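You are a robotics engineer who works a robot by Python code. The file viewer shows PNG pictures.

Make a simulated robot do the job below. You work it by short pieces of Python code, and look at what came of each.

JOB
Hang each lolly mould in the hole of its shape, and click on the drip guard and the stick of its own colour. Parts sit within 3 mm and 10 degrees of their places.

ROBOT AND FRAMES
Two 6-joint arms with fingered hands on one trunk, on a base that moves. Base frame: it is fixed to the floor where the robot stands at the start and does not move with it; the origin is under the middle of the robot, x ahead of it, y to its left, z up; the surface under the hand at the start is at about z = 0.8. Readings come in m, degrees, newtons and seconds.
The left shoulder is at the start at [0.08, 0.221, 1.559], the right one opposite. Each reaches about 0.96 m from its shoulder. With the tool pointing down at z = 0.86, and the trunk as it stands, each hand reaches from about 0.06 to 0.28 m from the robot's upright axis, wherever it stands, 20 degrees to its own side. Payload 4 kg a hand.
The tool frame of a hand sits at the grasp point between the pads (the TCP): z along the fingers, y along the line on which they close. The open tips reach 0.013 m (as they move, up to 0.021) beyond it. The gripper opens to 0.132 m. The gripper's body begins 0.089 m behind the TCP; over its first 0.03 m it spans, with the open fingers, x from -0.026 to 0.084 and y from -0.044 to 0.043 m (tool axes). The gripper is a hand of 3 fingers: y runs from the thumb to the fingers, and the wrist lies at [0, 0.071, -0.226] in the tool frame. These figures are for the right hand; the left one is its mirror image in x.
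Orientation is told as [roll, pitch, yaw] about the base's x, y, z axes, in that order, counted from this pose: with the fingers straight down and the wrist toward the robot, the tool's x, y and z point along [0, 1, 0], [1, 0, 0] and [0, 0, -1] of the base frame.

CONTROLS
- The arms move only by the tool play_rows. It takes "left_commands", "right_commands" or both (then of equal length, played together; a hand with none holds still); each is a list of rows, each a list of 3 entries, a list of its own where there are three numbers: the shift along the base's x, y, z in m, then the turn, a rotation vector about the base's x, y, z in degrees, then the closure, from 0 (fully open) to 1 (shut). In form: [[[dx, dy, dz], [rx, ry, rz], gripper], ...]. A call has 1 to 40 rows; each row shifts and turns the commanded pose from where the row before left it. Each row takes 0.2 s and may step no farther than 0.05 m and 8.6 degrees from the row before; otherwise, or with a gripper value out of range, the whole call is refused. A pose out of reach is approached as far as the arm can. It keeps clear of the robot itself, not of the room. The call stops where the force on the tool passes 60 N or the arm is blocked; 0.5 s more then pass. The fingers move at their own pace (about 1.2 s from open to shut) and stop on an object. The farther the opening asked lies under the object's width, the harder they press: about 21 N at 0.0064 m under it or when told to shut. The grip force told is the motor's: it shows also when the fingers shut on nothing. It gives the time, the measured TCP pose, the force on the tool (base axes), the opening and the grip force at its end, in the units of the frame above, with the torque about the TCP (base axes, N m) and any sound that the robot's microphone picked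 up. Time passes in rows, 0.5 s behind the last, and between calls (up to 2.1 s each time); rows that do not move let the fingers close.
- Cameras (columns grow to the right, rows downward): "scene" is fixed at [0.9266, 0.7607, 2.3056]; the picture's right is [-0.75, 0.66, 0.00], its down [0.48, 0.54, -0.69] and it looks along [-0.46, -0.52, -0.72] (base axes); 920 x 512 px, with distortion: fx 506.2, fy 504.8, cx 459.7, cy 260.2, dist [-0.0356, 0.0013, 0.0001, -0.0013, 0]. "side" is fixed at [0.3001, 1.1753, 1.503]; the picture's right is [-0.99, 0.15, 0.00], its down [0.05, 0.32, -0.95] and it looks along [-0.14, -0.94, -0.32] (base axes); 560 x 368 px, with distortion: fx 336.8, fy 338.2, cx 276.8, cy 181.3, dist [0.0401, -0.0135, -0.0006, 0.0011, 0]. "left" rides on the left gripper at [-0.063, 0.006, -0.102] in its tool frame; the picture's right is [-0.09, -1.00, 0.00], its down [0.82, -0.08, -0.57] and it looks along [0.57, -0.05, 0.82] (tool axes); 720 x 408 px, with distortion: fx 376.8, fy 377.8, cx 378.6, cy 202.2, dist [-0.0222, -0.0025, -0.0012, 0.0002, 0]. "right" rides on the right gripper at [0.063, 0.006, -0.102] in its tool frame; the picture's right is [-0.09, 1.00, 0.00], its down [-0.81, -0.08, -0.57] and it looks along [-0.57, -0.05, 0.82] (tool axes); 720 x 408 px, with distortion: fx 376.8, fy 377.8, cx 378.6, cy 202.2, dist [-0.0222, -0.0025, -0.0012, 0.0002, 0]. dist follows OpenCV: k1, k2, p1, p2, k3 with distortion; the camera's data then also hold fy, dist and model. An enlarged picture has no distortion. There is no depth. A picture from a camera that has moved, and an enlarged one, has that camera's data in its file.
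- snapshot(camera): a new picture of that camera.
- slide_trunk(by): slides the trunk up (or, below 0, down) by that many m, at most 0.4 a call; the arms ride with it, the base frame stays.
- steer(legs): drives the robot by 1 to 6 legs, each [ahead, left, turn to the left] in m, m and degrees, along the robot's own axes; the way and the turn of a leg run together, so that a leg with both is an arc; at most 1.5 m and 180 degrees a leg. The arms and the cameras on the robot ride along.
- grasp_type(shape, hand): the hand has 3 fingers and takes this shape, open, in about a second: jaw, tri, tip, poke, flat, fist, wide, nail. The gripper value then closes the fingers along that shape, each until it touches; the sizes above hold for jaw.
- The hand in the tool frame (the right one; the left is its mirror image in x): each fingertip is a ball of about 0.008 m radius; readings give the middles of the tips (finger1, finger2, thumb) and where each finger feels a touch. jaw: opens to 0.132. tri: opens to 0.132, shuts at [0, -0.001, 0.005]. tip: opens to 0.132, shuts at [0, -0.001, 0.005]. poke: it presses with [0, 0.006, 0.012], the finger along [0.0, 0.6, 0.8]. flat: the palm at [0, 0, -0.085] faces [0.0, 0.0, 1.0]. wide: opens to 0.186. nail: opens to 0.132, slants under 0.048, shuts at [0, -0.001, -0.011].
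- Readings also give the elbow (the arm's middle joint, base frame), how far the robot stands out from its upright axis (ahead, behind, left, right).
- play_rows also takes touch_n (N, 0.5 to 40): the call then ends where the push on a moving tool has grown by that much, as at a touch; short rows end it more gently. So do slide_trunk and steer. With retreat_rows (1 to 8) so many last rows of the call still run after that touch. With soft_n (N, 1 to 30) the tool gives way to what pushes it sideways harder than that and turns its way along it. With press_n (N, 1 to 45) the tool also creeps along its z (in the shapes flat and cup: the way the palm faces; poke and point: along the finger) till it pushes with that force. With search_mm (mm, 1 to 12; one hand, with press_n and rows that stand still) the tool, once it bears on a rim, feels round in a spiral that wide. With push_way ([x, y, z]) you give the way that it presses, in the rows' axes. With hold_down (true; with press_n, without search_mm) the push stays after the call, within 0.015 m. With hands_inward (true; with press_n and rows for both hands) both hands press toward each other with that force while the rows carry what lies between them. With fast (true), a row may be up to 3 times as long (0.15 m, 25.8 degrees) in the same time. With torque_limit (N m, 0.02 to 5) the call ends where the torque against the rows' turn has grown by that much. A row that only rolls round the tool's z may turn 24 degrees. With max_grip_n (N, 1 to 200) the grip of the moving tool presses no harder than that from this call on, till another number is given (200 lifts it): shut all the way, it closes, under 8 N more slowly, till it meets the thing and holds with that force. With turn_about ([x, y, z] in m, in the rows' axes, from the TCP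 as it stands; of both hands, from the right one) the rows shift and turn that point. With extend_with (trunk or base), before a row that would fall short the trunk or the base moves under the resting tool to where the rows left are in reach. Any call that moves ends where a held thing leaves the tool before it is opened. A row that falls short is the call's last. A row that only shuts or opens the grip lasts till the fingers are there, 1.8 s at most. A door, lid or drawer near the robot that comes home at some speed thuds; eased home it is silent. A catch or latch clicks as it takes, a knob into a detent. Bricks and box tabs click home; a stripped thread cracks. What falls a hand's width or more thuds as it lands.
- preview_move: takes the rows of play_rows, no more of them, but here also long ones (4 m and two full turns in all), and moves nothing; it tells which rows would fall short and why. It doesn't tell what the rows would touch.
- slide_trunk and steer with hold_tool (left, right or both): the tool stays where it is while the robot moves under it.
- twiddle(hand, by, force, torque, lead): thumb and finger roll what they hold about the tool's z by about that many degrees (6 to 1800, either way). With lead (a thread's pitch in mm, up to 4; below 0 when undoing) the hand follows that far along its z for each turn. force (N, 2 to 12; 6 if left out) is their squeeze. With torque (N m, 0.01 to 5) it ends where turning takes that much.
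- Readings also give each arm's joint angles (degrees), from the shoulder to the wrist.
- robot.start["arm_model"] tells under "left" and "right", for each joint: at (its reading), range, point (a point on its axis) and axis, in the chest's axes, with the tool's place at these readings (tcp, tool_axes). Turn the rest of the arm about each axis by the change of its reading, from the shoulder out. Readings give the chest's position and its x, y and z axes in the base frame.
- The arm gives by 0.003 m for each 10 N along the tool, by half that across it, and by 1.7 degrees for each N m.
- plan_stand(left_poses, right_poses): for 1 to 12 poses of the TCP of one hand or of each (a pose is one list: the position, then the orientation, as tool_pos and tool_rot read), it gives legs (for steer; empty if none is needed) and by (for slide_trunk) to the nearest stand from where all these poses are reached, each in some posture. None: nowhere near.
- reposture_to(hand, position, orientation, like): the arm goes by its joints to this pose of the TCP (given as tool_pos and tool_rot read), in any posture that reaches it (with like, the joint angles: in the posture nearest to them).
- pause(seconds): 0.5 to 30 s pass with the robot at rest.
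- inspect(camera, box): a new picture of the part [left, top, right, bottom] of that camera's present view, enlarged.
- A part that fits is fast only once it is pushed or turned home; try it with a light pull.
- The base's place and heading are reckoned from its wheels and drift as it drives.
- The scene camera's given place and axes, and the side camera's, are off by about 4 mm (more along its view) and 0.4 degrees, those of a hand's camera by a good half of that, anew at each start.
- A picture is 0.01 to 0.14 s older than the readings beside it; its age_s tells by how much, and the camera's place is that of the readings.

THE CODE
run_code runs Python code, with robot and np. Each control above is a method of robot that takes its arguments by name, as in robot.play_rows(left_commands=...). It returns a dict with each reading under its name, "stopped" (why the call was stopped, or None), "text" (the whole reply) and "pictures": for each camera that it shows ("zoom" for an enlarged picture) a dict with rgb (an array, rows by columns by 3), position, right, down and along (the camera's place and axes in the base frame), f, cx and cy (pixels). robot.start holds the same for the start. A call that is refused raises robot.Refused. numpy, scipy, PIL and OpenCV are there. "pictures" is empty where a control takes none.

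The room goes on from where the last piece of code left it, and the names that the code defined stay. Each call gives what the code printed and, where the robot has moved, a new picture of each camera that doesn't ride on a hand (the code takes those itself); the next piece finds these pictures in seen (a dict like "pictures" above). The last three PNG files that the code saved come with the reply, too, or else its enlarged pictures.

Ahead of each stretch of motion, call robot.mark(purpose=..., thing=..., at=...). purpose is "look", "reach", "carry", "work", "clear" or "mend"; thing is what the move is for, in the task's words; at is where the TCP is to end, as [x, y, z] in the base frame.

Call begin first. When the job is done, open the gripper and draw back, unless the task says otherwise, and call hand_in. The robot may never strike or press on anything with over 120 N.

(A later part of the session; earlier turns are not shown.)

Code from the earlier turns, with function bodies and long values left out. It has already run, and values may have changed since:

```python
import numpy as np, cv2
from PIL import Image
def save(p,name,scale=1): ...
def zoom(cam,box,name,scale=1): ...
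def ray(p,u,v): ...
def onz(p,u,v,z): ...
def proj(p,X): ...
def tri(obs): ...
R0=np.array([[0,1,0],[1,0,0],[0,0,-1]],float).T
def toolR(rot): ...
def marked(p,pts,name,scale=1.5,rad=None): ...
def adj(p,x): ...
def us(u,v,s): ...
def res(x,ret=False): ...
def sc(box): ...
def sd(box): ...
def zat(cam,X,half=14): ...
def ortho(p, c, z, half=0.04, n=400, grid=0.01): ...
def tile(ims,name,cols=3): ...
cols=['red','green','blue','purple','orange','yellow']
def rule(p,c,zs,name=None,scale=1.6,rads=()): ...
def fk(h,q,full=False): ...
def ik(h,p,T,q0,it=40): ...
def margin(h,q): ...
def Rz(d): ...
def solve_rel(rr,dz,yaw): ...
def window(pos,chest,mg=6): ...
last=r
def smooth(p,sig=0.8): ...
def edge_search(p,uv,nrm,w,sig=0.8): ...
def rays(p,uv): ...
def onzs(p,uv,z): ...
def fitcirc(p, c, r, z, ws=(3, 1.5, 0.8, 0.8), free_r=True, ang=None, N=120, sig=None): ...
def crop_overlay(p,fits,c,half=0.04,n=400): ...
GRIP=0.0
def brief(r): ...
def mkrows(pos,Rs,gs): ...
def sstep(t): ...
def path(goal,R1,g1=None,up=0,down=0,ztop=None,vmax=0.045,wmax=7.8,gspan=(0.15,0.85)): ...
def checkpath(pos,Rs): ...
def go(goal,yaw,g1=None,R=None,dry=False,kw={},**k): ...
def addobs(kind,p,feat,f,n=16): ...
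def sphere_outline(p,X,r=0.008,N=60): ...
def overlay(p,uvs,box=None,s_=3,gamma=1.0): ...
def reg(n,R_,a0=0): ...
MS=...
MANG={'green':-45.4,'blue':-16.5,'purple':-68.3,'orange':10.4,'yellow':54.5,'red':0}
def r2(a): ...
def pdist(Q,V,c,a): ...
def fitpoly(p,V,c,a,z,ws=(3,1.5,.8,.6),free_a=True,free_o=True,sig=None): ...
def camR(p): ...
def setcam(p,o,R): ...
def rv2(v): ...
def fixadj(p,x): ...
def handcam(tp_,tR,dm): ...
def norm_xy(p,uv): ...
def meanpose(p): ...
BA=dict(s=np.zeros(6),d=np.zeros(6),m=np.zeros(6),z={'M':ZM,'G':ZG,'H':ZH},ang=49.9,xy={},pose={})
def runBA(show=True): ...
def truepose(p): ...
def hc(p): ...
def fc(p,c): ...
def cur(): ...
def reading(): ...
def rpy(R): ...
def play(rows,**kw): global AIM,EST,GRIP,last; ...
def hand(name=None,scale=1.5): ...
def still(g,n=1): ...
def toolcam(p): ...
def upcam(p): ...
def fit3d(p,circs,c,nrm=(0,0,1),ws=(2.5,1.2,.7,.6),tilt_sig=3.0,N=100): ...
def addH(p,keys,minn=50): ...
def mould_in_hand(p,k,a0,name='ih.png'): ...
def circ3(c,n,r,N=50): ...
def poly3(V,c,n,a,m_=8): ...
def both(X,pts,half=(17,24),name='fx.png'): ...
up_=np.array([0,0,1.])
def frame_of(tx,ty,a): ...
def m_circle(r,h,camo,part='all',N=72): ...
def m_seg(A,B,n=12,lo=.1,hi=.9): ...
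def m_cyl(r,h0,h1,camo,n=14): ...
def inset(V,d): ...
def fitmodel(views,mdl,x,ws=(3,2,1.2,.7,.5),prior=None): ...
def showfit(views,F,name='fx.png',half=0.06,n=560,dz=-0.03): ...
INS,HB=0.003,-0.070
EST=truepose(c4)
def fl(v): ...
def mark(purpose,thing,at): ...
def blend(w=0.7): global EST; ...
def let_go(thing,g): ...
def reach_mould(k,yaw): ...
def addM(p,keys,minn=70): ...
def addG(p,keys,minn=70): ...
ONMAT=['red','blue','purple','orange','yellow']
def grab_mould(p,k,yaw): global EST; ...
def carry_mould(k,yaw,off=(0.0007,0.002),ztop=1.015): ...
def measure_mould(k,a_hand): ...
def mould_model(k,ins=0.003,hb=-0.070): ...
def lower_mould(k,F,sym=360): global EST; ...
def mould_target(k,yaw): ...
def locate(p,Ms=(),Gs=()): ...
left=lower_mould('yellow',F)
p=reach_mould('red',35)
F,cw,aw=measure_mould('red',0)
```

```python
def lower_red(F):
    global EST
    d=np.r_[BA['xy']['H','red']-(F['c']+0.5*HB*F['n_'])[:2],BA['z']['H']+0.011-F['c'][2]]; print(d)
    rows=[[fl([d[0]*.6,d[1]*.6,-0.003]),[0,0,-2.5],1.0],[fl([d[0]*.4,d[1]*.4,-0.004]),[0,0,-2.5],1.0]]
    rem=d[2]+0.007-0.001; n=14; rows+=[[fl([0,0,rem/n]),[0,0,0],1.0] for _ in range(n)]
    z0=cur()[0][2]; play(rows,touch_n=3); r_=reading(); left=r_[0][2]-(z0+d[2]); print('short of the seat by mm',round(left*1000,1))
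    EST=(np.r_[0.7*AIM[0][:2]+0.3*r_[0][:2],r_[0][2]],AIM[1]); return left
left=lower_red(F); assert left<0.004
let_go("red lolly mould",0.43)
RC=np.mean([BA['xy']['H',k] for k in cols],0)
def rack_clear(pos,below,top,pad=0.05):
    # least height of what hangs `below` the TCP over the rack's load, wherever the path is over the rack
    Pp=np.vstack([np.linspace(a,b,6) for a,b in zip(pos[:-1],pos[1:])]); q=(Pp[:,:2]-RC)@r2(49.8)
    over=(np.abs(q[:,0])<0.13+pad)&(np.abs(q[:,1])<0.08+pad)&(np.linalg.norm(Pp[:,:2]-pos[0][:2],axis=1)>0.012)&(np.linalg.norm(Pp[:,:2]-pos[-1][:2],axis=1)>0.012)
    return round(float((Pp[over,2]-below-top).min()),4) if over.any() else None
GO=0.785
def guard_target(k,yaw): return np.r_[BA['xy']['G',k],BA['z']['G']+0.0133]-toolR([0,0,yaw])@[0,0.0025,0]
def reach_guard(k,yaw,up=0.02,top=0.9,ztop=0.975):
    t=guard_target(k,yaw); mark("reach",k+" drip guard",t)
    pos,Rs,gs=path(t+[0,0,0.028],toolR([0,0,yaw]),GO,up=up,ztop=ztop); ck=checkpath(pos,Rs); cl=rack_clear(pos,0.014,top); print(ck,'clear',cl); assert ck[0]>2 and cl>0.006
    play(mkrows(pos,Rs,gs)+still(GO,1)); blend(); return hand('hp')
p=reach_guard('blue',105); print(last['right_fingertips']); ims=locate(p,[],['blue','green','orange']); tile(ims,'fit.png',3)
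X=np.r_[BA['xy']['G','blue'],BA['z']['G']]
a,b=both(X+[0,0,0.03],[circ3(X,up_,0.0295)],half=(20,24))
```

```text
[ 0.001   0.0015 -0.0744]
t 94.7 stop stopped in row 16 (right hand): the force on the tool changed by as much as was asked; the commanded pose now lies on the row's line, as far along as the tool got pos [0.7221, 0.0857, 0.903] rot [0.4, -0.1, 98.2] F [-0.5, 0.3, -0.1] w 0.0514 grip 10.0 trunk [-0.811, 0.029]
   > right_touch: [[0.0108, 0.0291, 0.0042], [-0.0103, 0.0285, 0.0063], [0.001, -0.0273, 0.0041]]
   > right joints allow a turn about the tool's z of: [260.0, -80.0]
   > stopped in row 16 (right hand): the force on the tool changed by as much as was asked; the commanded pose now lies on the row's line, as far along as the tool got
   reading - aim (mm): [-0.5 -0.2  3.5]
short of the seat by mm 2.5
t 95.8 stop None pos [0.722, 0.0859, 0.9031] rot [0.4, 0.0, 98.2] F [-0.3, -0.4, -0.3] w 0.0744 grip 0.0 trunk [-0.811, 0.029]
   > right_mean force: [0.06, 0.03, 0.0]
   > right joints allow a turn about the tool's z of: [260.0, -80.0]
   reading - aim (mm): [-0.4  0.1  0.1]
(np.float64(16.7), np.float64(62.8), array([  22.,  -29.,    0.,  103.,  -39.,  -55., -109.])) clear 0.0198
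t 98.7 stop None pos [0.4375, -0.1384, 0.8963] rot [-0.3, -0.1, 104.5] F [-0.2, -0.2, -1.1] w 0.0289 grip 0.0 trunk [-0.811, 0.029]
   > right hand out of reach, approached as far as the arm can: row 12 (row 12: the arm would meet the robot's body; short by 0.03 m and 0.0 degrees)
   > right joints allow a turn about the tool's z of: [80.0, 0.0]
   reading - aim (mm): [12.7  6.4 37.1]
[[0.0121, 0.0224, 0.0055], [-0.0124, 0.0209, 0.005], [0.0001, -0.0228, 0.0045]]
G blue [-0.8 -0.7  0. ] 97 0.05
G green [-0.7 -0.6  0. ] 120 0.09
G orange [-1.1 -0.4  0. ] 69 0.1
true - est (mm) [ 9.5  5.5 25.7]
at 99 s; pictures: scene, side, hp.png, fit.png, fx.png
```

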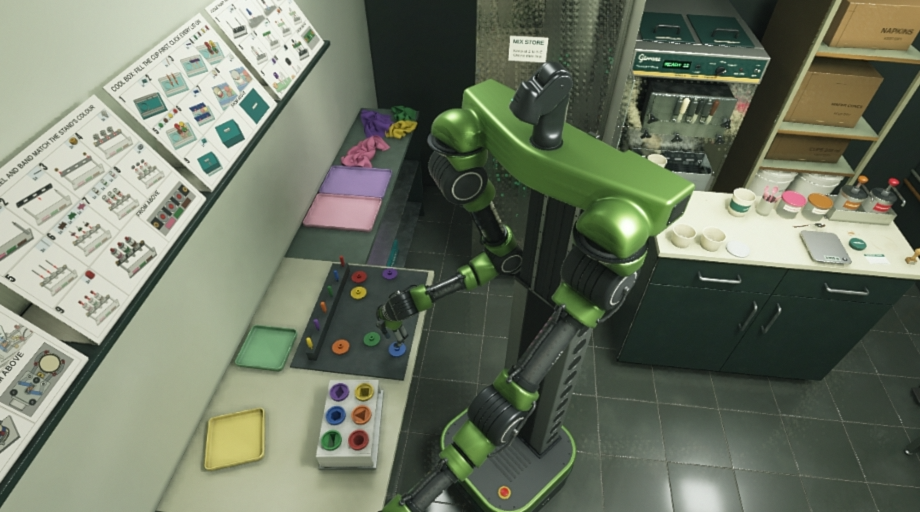

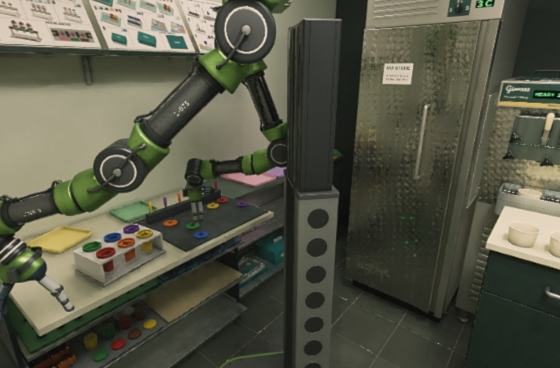

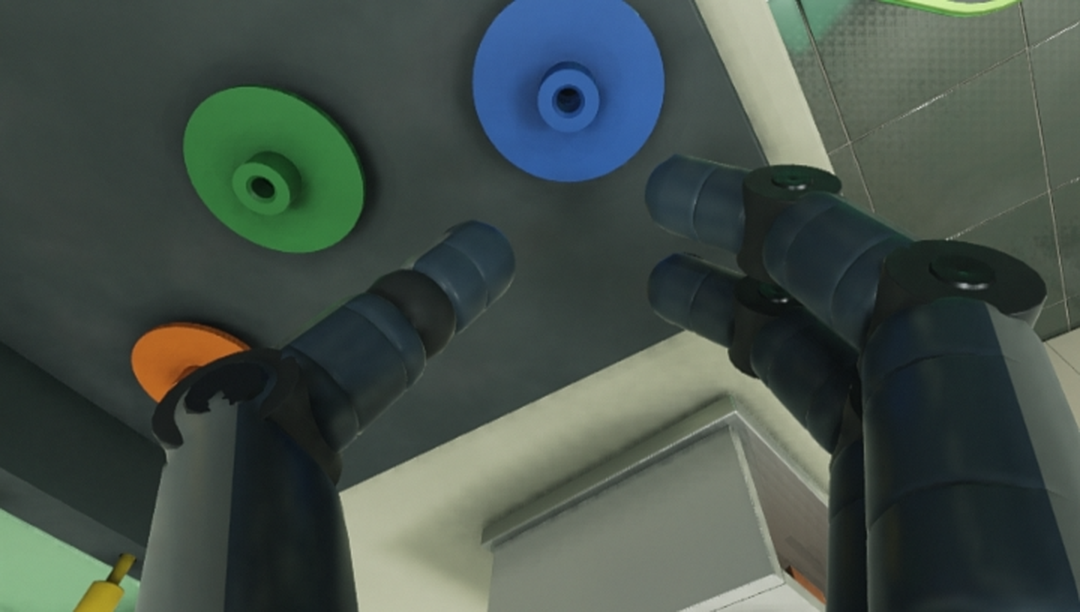

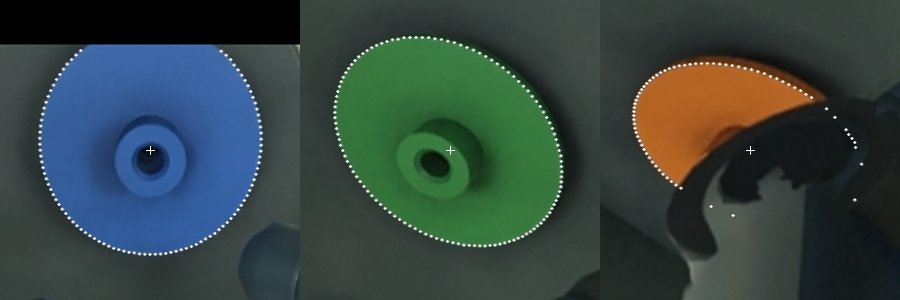

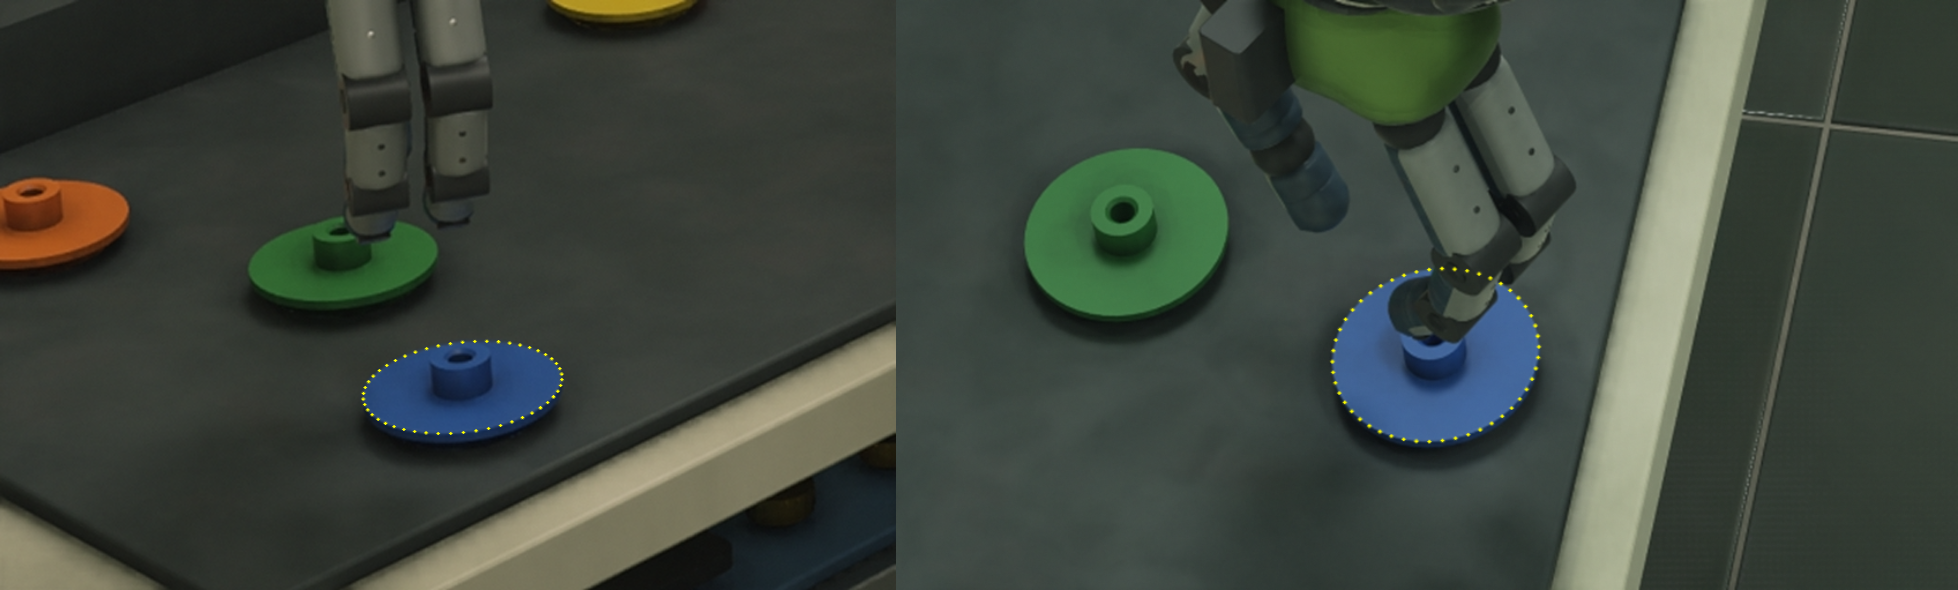

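```python
EST=truepose(p)
def preview(rows):
    t=robot.preview_move(right_commands=rows)['text']; return t.split('\n')[0]
for yaw in (95,85,75,65,55,45):
    t=guard_target('blue',yaw); pos,Rs,gs=path(t,toolR([0,0,yaw]),GO,down=0.022)
    print(yaw,len(pos),checkpath(pos,Rs),preview(mkrows(pos,Rs,gs))[:200])
# the moulds as they hang, from the fixed cameras
HM={}
def measure_hung(k,show=False):
    x=np.r_[BA['xy']['H',k],BA['z']['H']+0.011,0,0,BA['ang']]
    vs=[fc(zat('side',x[:3],12),'d'),fc(zat('scene',x[:3],17),'s')]
    def mdl(camo):
        parts=[m_circle(.0295,0,camo),m_circle(.0244,0,camo),m_circle(.0295,-.011,camo,'near')]
        return np.vstack([q[0] for q in parts]),np.vstack([q[1] for q in parts])
    F=fitmodel(vs,mdl,x,ws=(2,1.2,.7,.5)); g=fitpoly(vs[1],MS[k],F['c'],BA['ang'],F['c'][2]-0.007,ws=(1.5,.8,.6))
    print(k,'rim',F['c'],'off hole (mm)',np.round((F['c']-x[:3])*1000,1),'tilt',np.round(F['tilt'],1),'angle off',round(g['a']-BA['ang'],1),F['n']); HM[k]=F['c']; return vs,F
ims=[]
for k in cols:
    vs,F=measure_hung(k); ims.append(crop_overlay(vs[1],[F['views'][1]],F['c'],0.045,330))
tile(ims,'fit.png',3)
```

```text
95 5 (np.float64(36.8), np.float64(96.7), array([ 19., -26.,   0.,  97., -43., -60., -96.])) right hand would fall short: row 1, 2, 3, 4, 5 (row 1: the arm would meet the robot's body; short by 0.003 m and 1.0 degrees; another posture of the arm reaches the last pose; with extend_with the rob
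85 6 (np.float64(36.8), np.float64(95.7), array([ 18., -24.,   0.,  96., -43., -67., -88.])) every row is in reach
75 7 (np.float64(36.8), np.float64(94.7), array([ 18., -23.,   0.,  95., -42., -75., -80.])) every row is in reach
65 9 (np.float64(31.5), np.float64(93.6), array([ 18., -21.,   0.,  94., -40., -81., -73.])) every row is in reach
55 10 (np.float64(25.2), np.float64(92.4), array([ 18., -19.,   0.,  92., -38., -87., -67.])) every row is in reach
45 11 (np.float64(19.5), np.float64(91.3), array([ 19., -18.,   0.,  91., -36., -93., -60.])) every row is in reach
red rim [0.7216 0.086  0.8991] off hole (mm) [0.  0.5 0.1] tilt [-0.  -0.1] angle off 4.1 [131, 160]
green rim [0.782  0.0356 0.8989] off hole (mm) [ 0.7  0.2 -0.1] tilt [0. 0.] angle off 0.3 [123, 147]
blue rim [ 0.731  -0.0235  0.8991] off hole (mm) [0.1 0.6 0.1] tilt [-0.  -0.1] angle off 0.9 [128, 145]
purple rim [ 0.6808 -0.0839  0.8992] off hole (mm) [ 0.1 -0.2  0.2] tilt [-0. -0.] angle off 0.4 [126, 139]
orange rim [0.6717 0.0254 0.8991] off hole (mm) [ 0.4 -0.5  0.2] tilt [ 0.1 -0.1] angle off 0.2 [129, 157]
yellow rim [ 0.6219 -0.0337  0.8989] off hole (mm) [ 0.8 -0.1 -0. ] tilt [ 0.  -0.1] angle off 0.1 [126, 144]
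at 99 s; pictures: scene, side, fit.png
```

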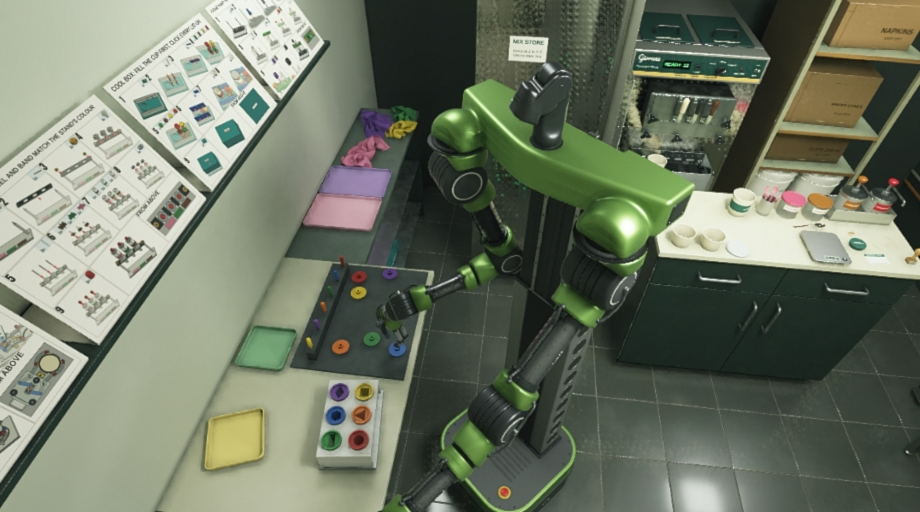

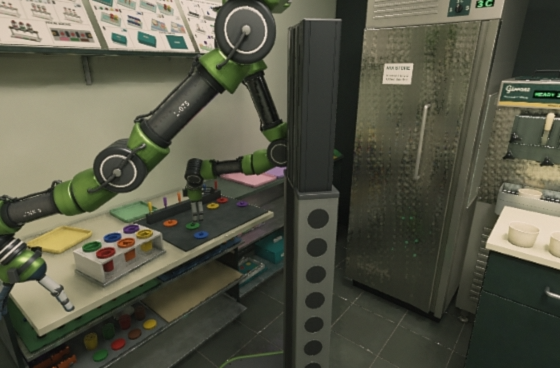

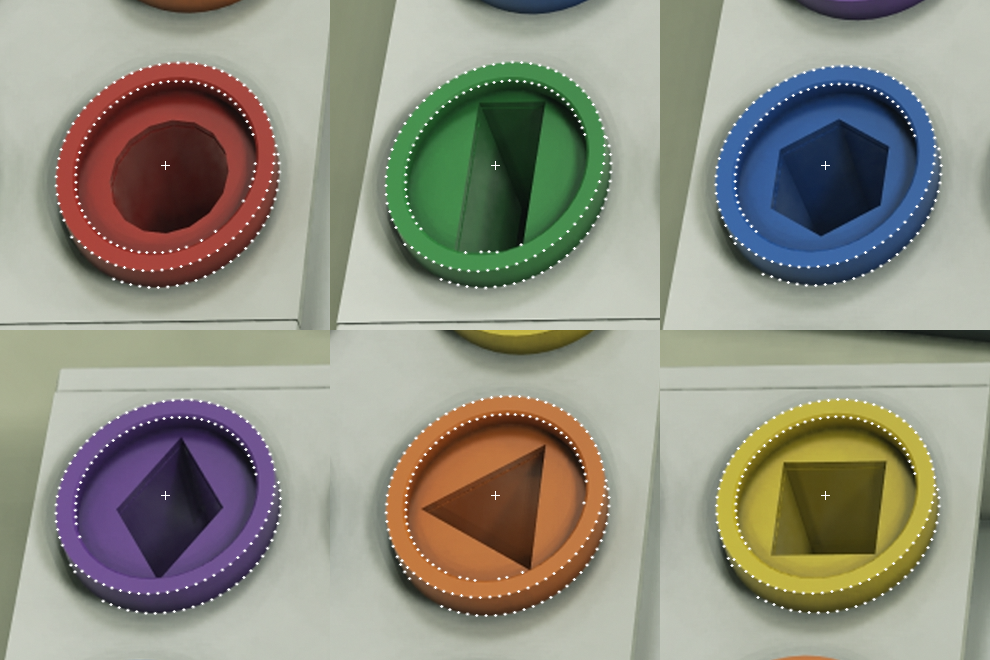

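```python
EST=truepose(p)
t=guard_target('blue',70); mark("reach","blue drip guard",t)
pos,Rs,gs=path(t+[0,0,0.022],toolR([0,0,70]),GO); rows=mkrows(pos,Rs,gs)+still(GO,1); pv=preview(rows); print(pv); assert pv.startswith('every')
play(rows); blend(); p=hand('hp'); locate(p,[],['blue','green'])
print(truepose(p)[0],guard_target('blue',70))
```

```text
every row is in reach
t 100.6 stop None pos [0.4216, -0.1449, 0.8525] rot [0.0, 0.1, 70.2] F [-0.3, 0.7, -0.2] w 0.0284 grip 0.1 trunk [-0.811, 0.029]
   > right joints allow a turn about the tool's z of: [70.0, -10.0]
   reading - aim (mm): [-1.7  0.  -0.6]
G blue [-0.6 -0.2  0. ] 95 0.16
G green [-1.3  0.1  0. ] 80 0.16
true - est (mm) [-0.5 -0.3 -0.2]
[ 0.4223 -0.1452  0.8527] [ 0.4233 -0.145   0.831 ]
at 101 s; pictures: scene, side, hp.png
```

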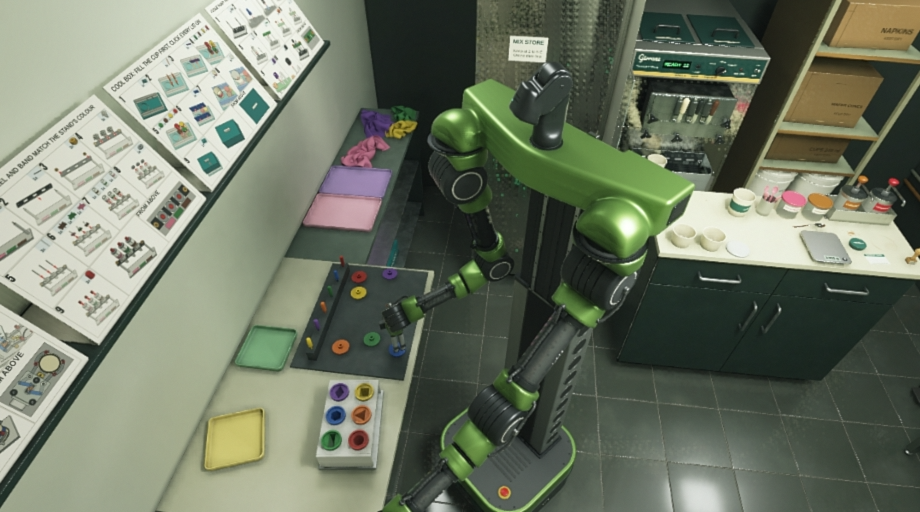

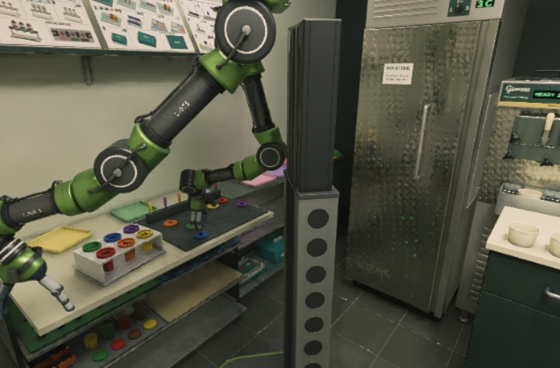

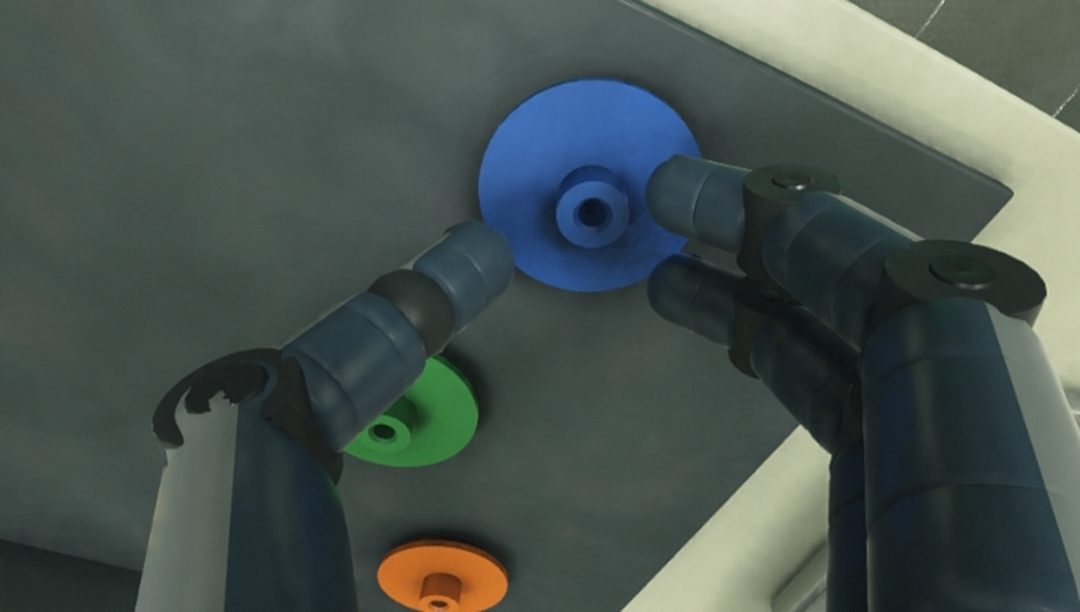

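```python
def touch_down(t,over=0.002,touch=2.5,step=0.005):
    global EST
    d=t-cur()[0]; d[2]-=over; n=max(3,int(np.ceil(-d[2]/step)))
    rows=[[fl([d[0]*w,d[1]*w,d[2]/n]),[0,0,0],GRIP] for w in [.6,.4]+[0]*(n-2)]
    play(rows,touch_n=touch); r_=reading(); EST=(np.r_[0.7*AIM[0][:2]+0.3*r_[0][:2],r_[0][2]],AIM[1]); print('z - target (mm)',round((r_[0][2]-t[2])*1000,1))
EST=truepose(p); touch_down(guard_target('blue',70))
play(still(1.0,2),max_grip_n=10); blend(); print(last['right_fingertips'])
p=hand('hp')
X=np.r_[BA['xy']['G','blue'],BA['z']['G']]
a,b=both(X+[0,0,0.01],[circ3(X,up_,0.0295)],half=(10,16))
```

```text
t 102.4 stop stopped in row 5 (right hand): the force on the tool changed by as much as was asked; the commanded pose now lies on the row's line, as far along as the tool got pos [0.4233, -0.1455, 0.8322] rot [0.0, 0.2, 70.3] F [0.4, 0.3, 1.2] w 0.0284 grip 0.1 trunk [-0.811, 0.029]
   > right_touch: [-, -, [-0.001, -0.025, 0.0152]]
   > right joints allow a turn about the tool's z of: [230.0, -20.0]
   > stopped in row 5 (right hand): the force on the tool changed by as much as was asked; the commanded pose now lies on the row's line, as far along as the tool got
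   reading - aim (mm): [ 0.  -0.5  3.2]
z - target (mm) 1.2
t 103.5 stop None pos [0.4234, -0.1453, 0.8332] rot [0.0, 0.2, 70.3] F [0.0, -0.9, 2.2] w 0.0074 grip 5.4 trunk [-0.811, 0.029]
   > right_mean force: [0.2, -0.37, 2.24]
   > right_touch: [[0.0062, 0.0091, 0.0059], [-0.0065, 0.0093, 0.0055], [-0.0007, -0.0094, 0.0106]]
   > right joints allow a turn about the tool's z of: [230.0, -20.0]
   reading - aim (mm): [ 0.1 -0.2  1. ]
[[0.0124, 0.0138, 0.0064], [-0.0124, 0.0153, 0.0059], [0.0002, -0.0123, 0.0047]]
at 103 s; pictures: scene, side, hp.png, fx.png
```

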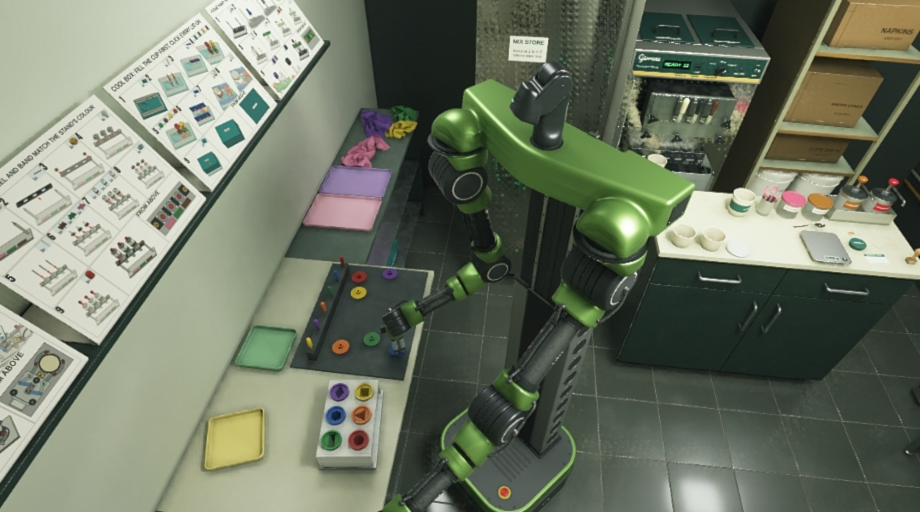

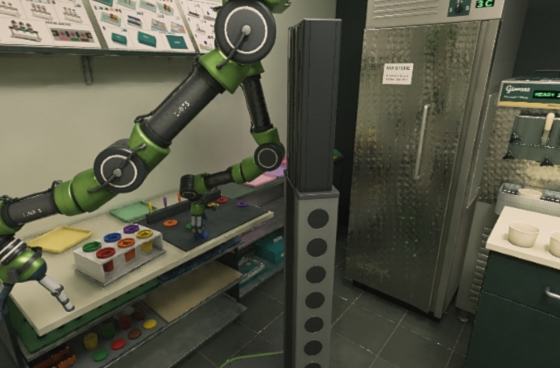

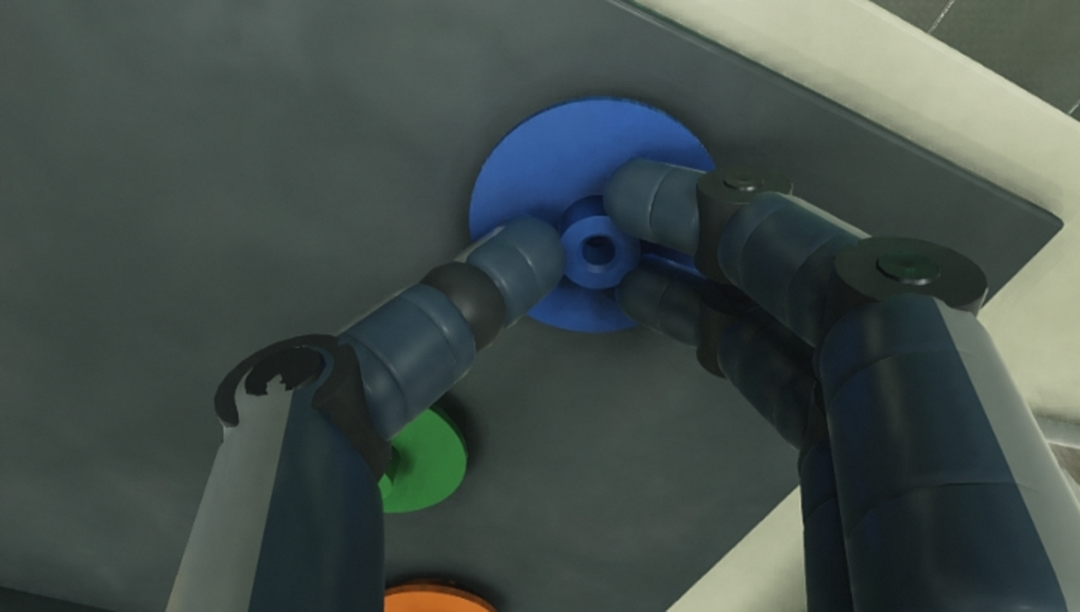

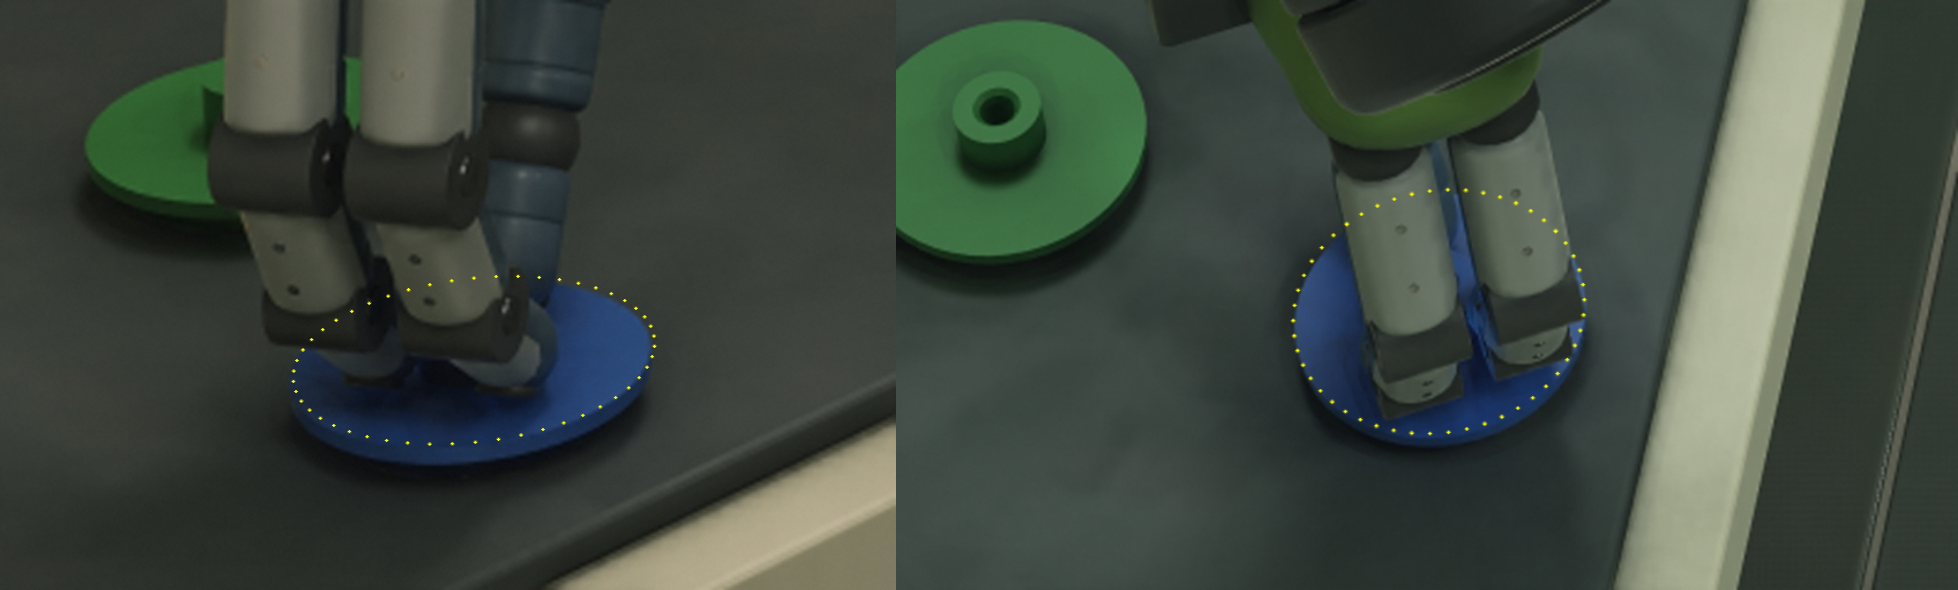

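```python
mark("carry","blue drip guard onto the blue mould",[HM['blue'][0],HM['blue'][1],0.917])
play([[[0,0,0.003],[0,0,0],1.0],[[0,0,0.006],[0,0,0],1.0],[[0,0,0.008],[0,0,0],1.0],[[0,0,0.005],[0,0,0],1.0]]); blend(); print(last['right_fingertips'])
def guard_model(camo):
    parts=[m_circle(.0295,0,camo),m_circle(.0295,-.003,camo,'near'),m_circle(.009,.010,camo,N=30)]
    return np.vstack([q[0] for q in parts]),np.vstack([q[1] for q in parts])
def guard_in_hand(p):
    u=upcam(p)
    F=max([fitmodel([u],guard_model,[dx,dy,-0.0148,0,0,0],ws=(1.5,1,.6,.5),prior=(np.array([.003,0,-.0148,0,0,0]),np.array([.01,.01,.005,.15,.15,.01]))) for dx in(.001,.003,.005) for dy in(-.003,-.001,.001,.003)],key=lambda F:sum(F['n']))
    print('in hand: disc',np.round(F['c']*1000,1),'tilt',np.round(F['tilt'],2),F['n']); return u,F
def measure_guard():
    p=hand('hp'); u,f=guard_in_hand(p); T=cur(); Rw=T[1]@R0.T; cw=T[0]+Rw@f['c']; nw=Rw@f['n_']
    vs=[fc(zat('side',cw-[0,0,.005],12),'d'),fc(zat('scene',cw-[0,0,.005],17),'s')]
    F=max([fitmodel(vs,guard_model,np.r_[cw+[dx,dy,0],nw[:2],0],ws=(1.5,1,.7,.5),prior=(np.r_[cw,nw[:2],0],np.array([.003,.003,.002,.1,.1,.01]))) for dx in(-.0015,0,.0015) for dy in(-.0015,0,.0015)],key=lambda F:sum(F['n']))
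    print('fixed:',F['c'],'tilt',np.round(F['tilt'],2),F['n'],'| hand:',cw,np.round(np.degrees(nw[:2]),2))
    Image.fromarray(np.hstack([crop_overlay(q,[o],c,0.045,500) for q,o,c in zip(vs+[u],F['views']+f['views'],[F['c'],F['c'],f['c']])])).save('fx.png')
    return F,f
F,f=measure_guard()
```

```text
t 104.9 stop None pos [0.4242, -0.1445, 0.8525] rot [0.0, 0.1, 70.3] F [0.2, 0.7, 0.2] w 0.008 grip 9.7 trunk [-0.811, 0.029]
   > right_touch: [[0.0076, 0.0082, 0.0049], [-0.0069, 0.0086, 0.0051], [-0.0002, -0.0052, 0.005]]
   > right joints allow a turn about the tool's z of: [70.0, -10.0]
   reading - aim (mm): [ 0.9  0.7 -2. ]
[[0.0117, 0.0112, 0.005], [-0.0121, 0.0135, 0.0044], [-0.0001, -0.0106, 0.0023]]
in hand: disc [  3.7  -0.  -13.7] tilt [ 1.32 -0.75] [86]
fixed: [ 0.4248 -0.1418  0.8383] tilt [0.77 1.09] [94, 97] | hand: [ 0.4249 -0.1415  0.8402] [1.17 1.14]
at 105 s; pictures: scene, side, hp.png, fx.png
```

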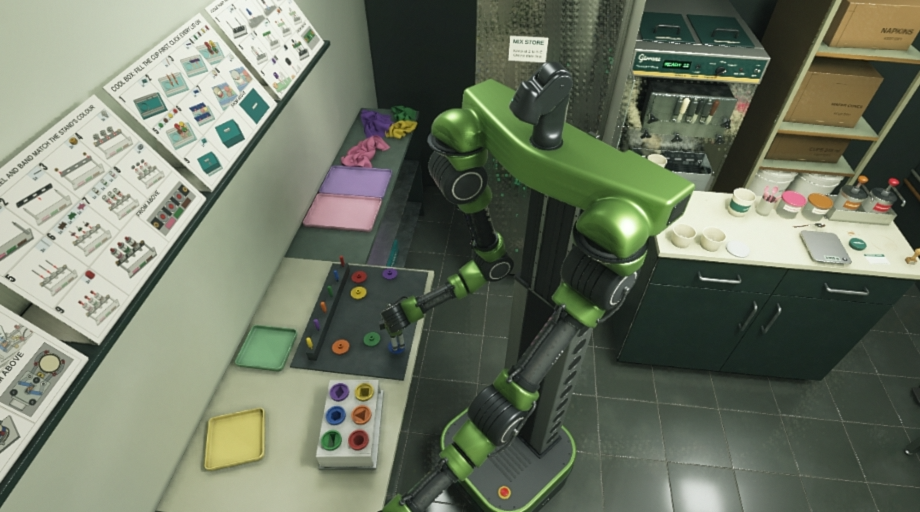

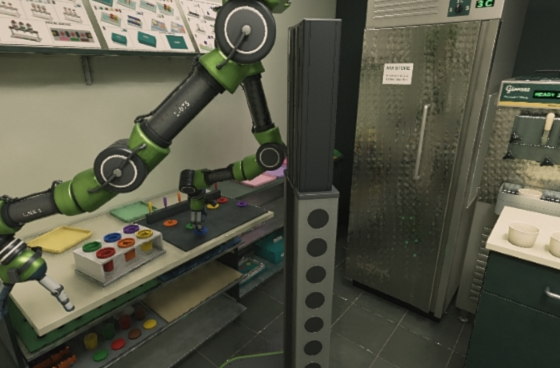

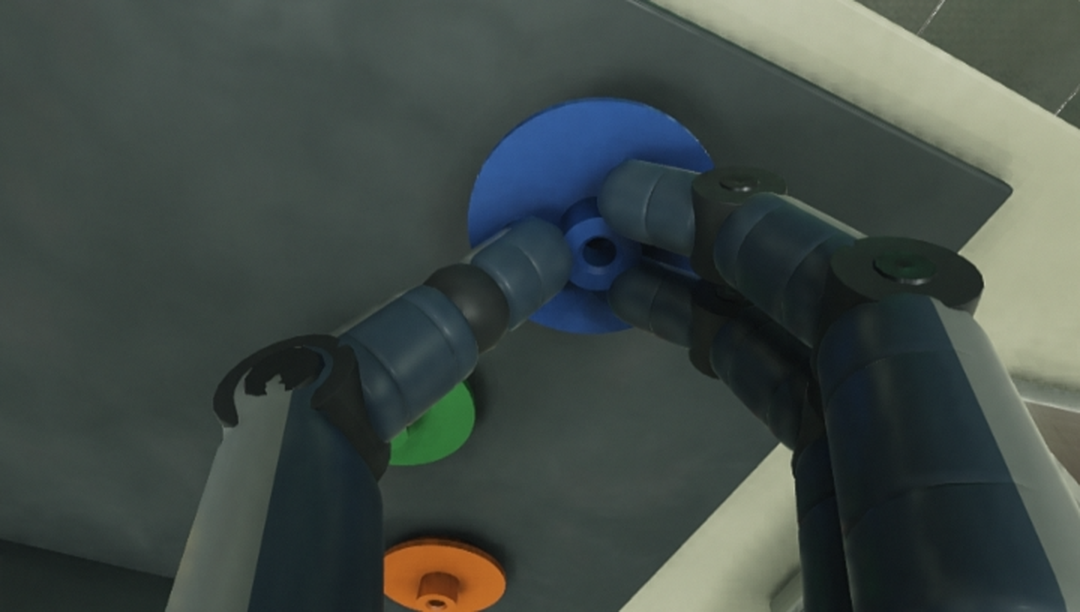

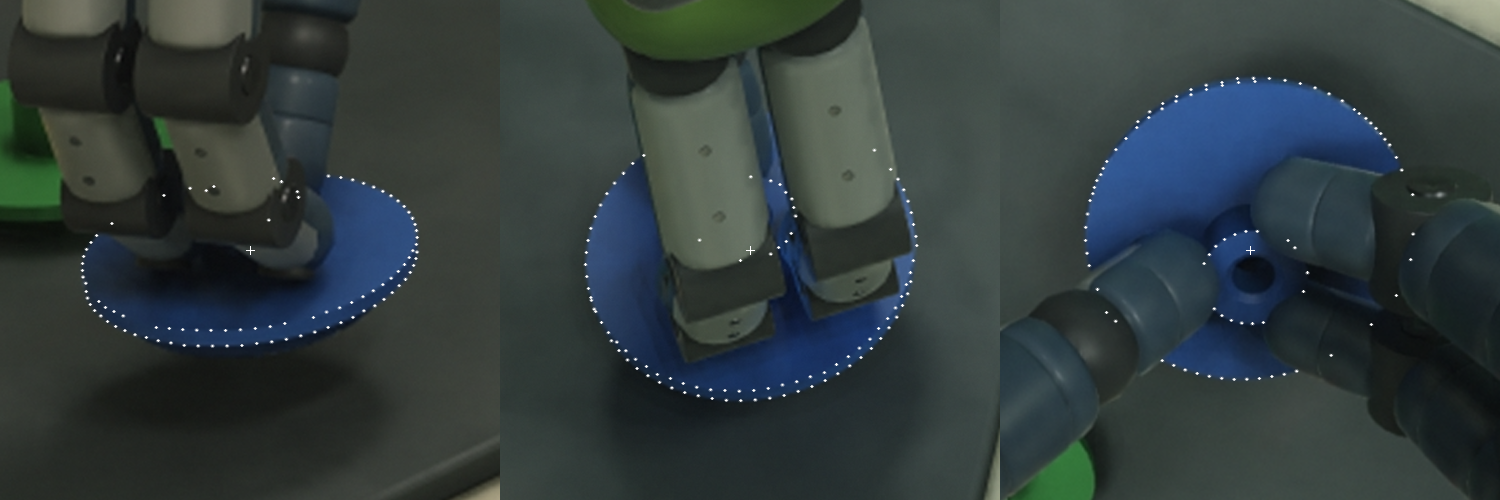

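```python
def carry_guard(k,yaw,off=(0.0035,0.0),up=0.02,ztop=0.985,top=0.9,hz=0.94):
    hov=np.r_[HM[k][:2],hz]-Rz(yaw)@[off[0],off[1],0]
    mark("carry",k+" drip guard onto the "+k+" mould",[hov[0],hov[1],0.917])
    pos,Rs,gs=path(hov,toolR([0,0,yaw]),None,up=up,ztop=ztop,vmax=0.04); ck=checkpath(pos,Rs); cl=rack_clear(pos,0.025,top,0.035); rows=mkrows(pos,Rs,gs)+still(1.0,1); pv=preview(rows); print(len(rows),ck,'clear',cl,pv)
    assert ck[0]>1 and cl>0.006 and pv.startswith('every')
    play(rows); blend()
carry_guard('blue',145)
F,f=measure_guard(); print('mould',HM['blue'])
```

```text
15 (np.float64(25.8), np.float64(84.4), array([  -4.,    7.,    0.,   84.,  -27.,  -62., -135.])) clear 0.0278 every row is in reach
t 108.2 stop None pos [0.7346, -0.0245, 0.939] rot [0.2, -0.1, 144.6] F [0.6, 0.0, 1.3] w 0.008 grip 10.0 trunk [-0.811, 0.029]
   > right_touch: [[0.0075, 0.008, 0.0048], [-0.0069, 0.0086, 0.0045], [-0.0001, -0.0051, 0.0035]]
   > right joints allow a turn about the tool's z of: [100.0, -20.0]
   reading - aim (mm): [ 0.7  1.  -1. ]
in hand: disc [  3.6  -0.1 -13.8] tilt [ 1.57 -0.74] [89]
fixed: [ 0.7308 -0.0222  0.9249] tilt [-0.97  0.83] [101, 108] | hand: [ 0.7312 -0.0231  0.9259] [-0.8   1.54]
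mould [ 0.731  -0.0235  0.8991]
at 108 s; pictures: scene, side, hp.png, fx.png
```

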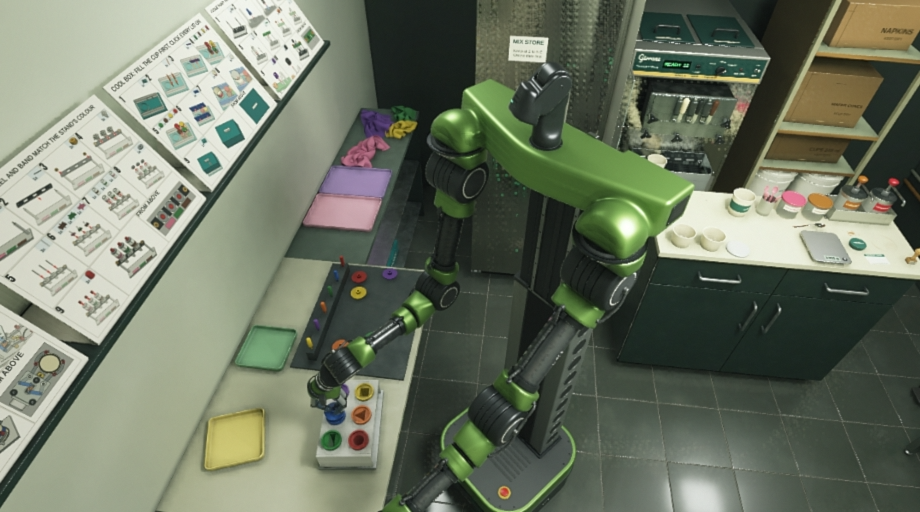

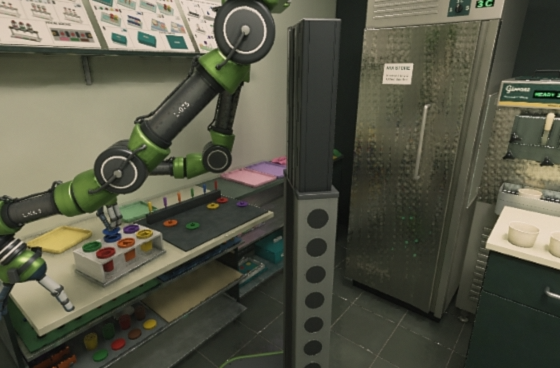

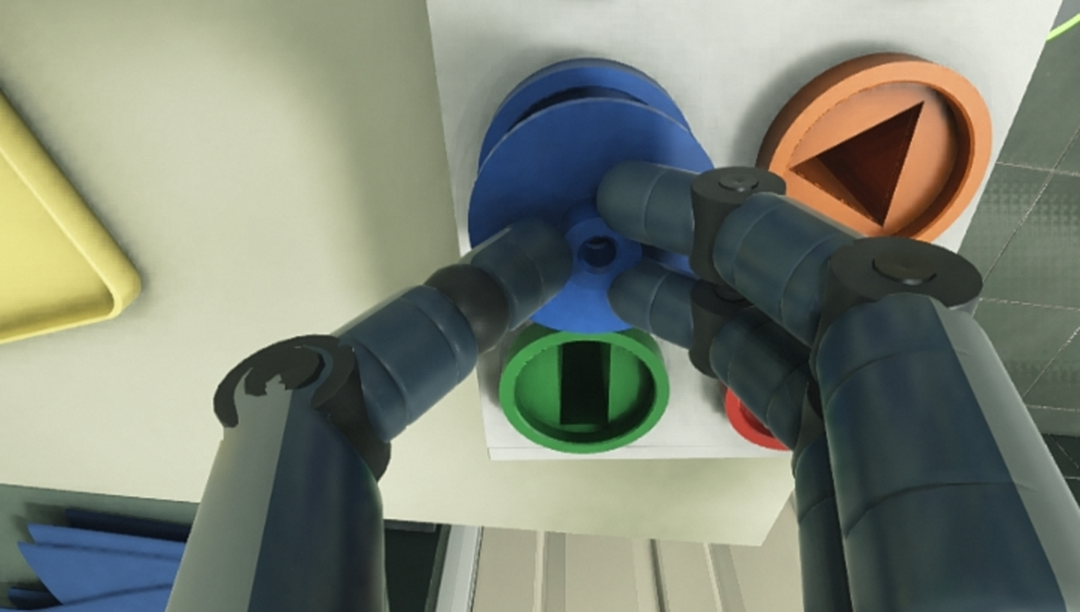

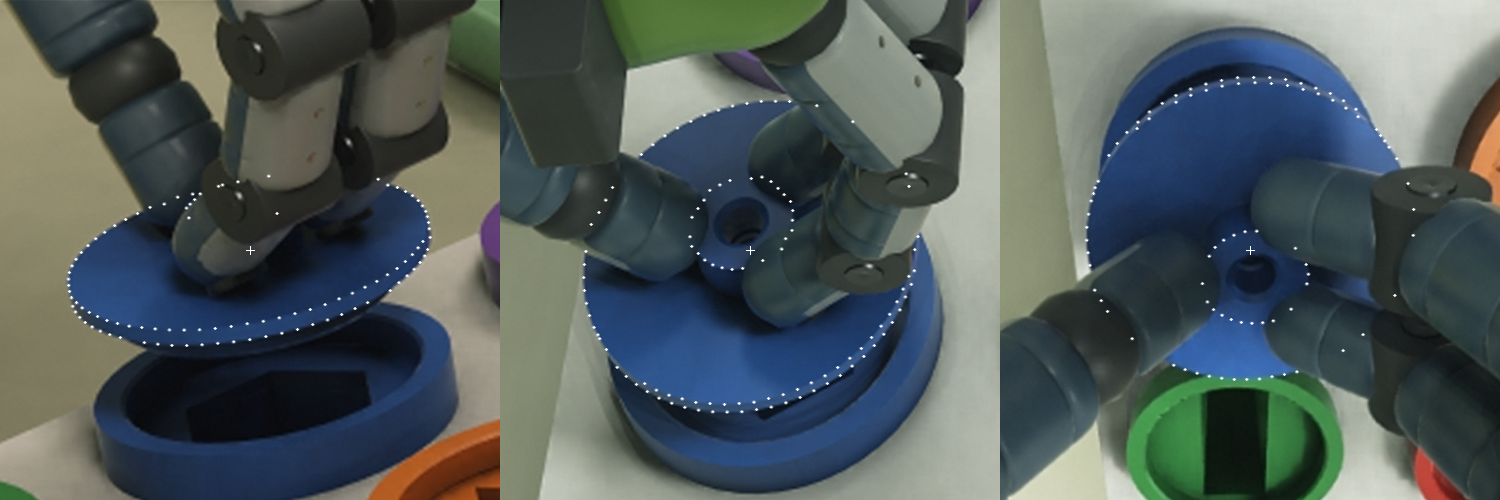

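```python
def level_rows(F,goal,n_first=2,step=0.004,over=0.001,lever=0.0):
    """rows that bring the point F['c']+lever*axis over goal (xy), level the part, and lower F['c'] to goal z - over"""
    T=cur(); rv=np.cross(F['n_'],[0,0,1]); R=rv2(rv); c2_=T[0]+R@(F['c']-T[0])
    d=np.array(goal)-c2_; d[2]-=over; n=max(n_first+1,int(np.ceil(-d[2]/step))); W_=[.6,.4]+[0]*(n-2)
    print('shift (mm)',np.round(d*1000,1),'level',np.round(np.degrees(rv),2))
    return [[fl([d[0]*w,d[1]*w,d[2]/n]),fl(np.degrees(rv)*w),1.0] for w in W_],T[0][2]+d[2]+over
def settle_est():
    global EST
    r_=reading(); EST=(np.r_[0.7*AIM[0][:2]+0.3*r_[0][:2],r_[0][2]],AIM[1])
rows,zseat=level_rows(F,HM['blue']+[0,0,0.003])
play(rows,touch_n=4); settle_est(); print('over the seat (mm)',round((reading()[0][2]-zseat)*1000,1))
F,f=measure_guard(); print('disc - seat',np.round((F['c']-HM['blue']-[0,0,.003])*1000,1))
```

```text
shift (mm) [  0.5  -1.5 -24. ] level [ 0.83  0.97 -0.  ]
t 109.8 stop None pos [0.7355, -0.0255, 0.9172] rot [0.0, -1.3, 144.5] F [-0.9, -1.3, 2.5] w 0.0079 grip 9.9 trunk [-0.811, 0.029]
   > right_touch: [[0.0066, 0.0075, 0.0051], [-0.0068, 0.0091, 0.0056], [0.0002, -0.0073, 0.0076]]
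   > right joints allow a turn about the tool's z of: [320.0, -20.0]
   reading - aim (mm): [0.9 1.3 1.5]
over the seat (mm) 0.5
in hand: disc [  3.6  -0.2 -14.1] tilt [ 0.6  -0.87] [85]
fixed: [ 0.731  -0.0238  0.9031] tilt [ 0.56 -0.48] [101, 106] | hand: [ 0.7318 -0.0239  0.9032] [1.04 0.26]
disc - seat [-0.  -0.3  1.1]
at 110 s; pictures: scene, side, hp.png, fx.png
```

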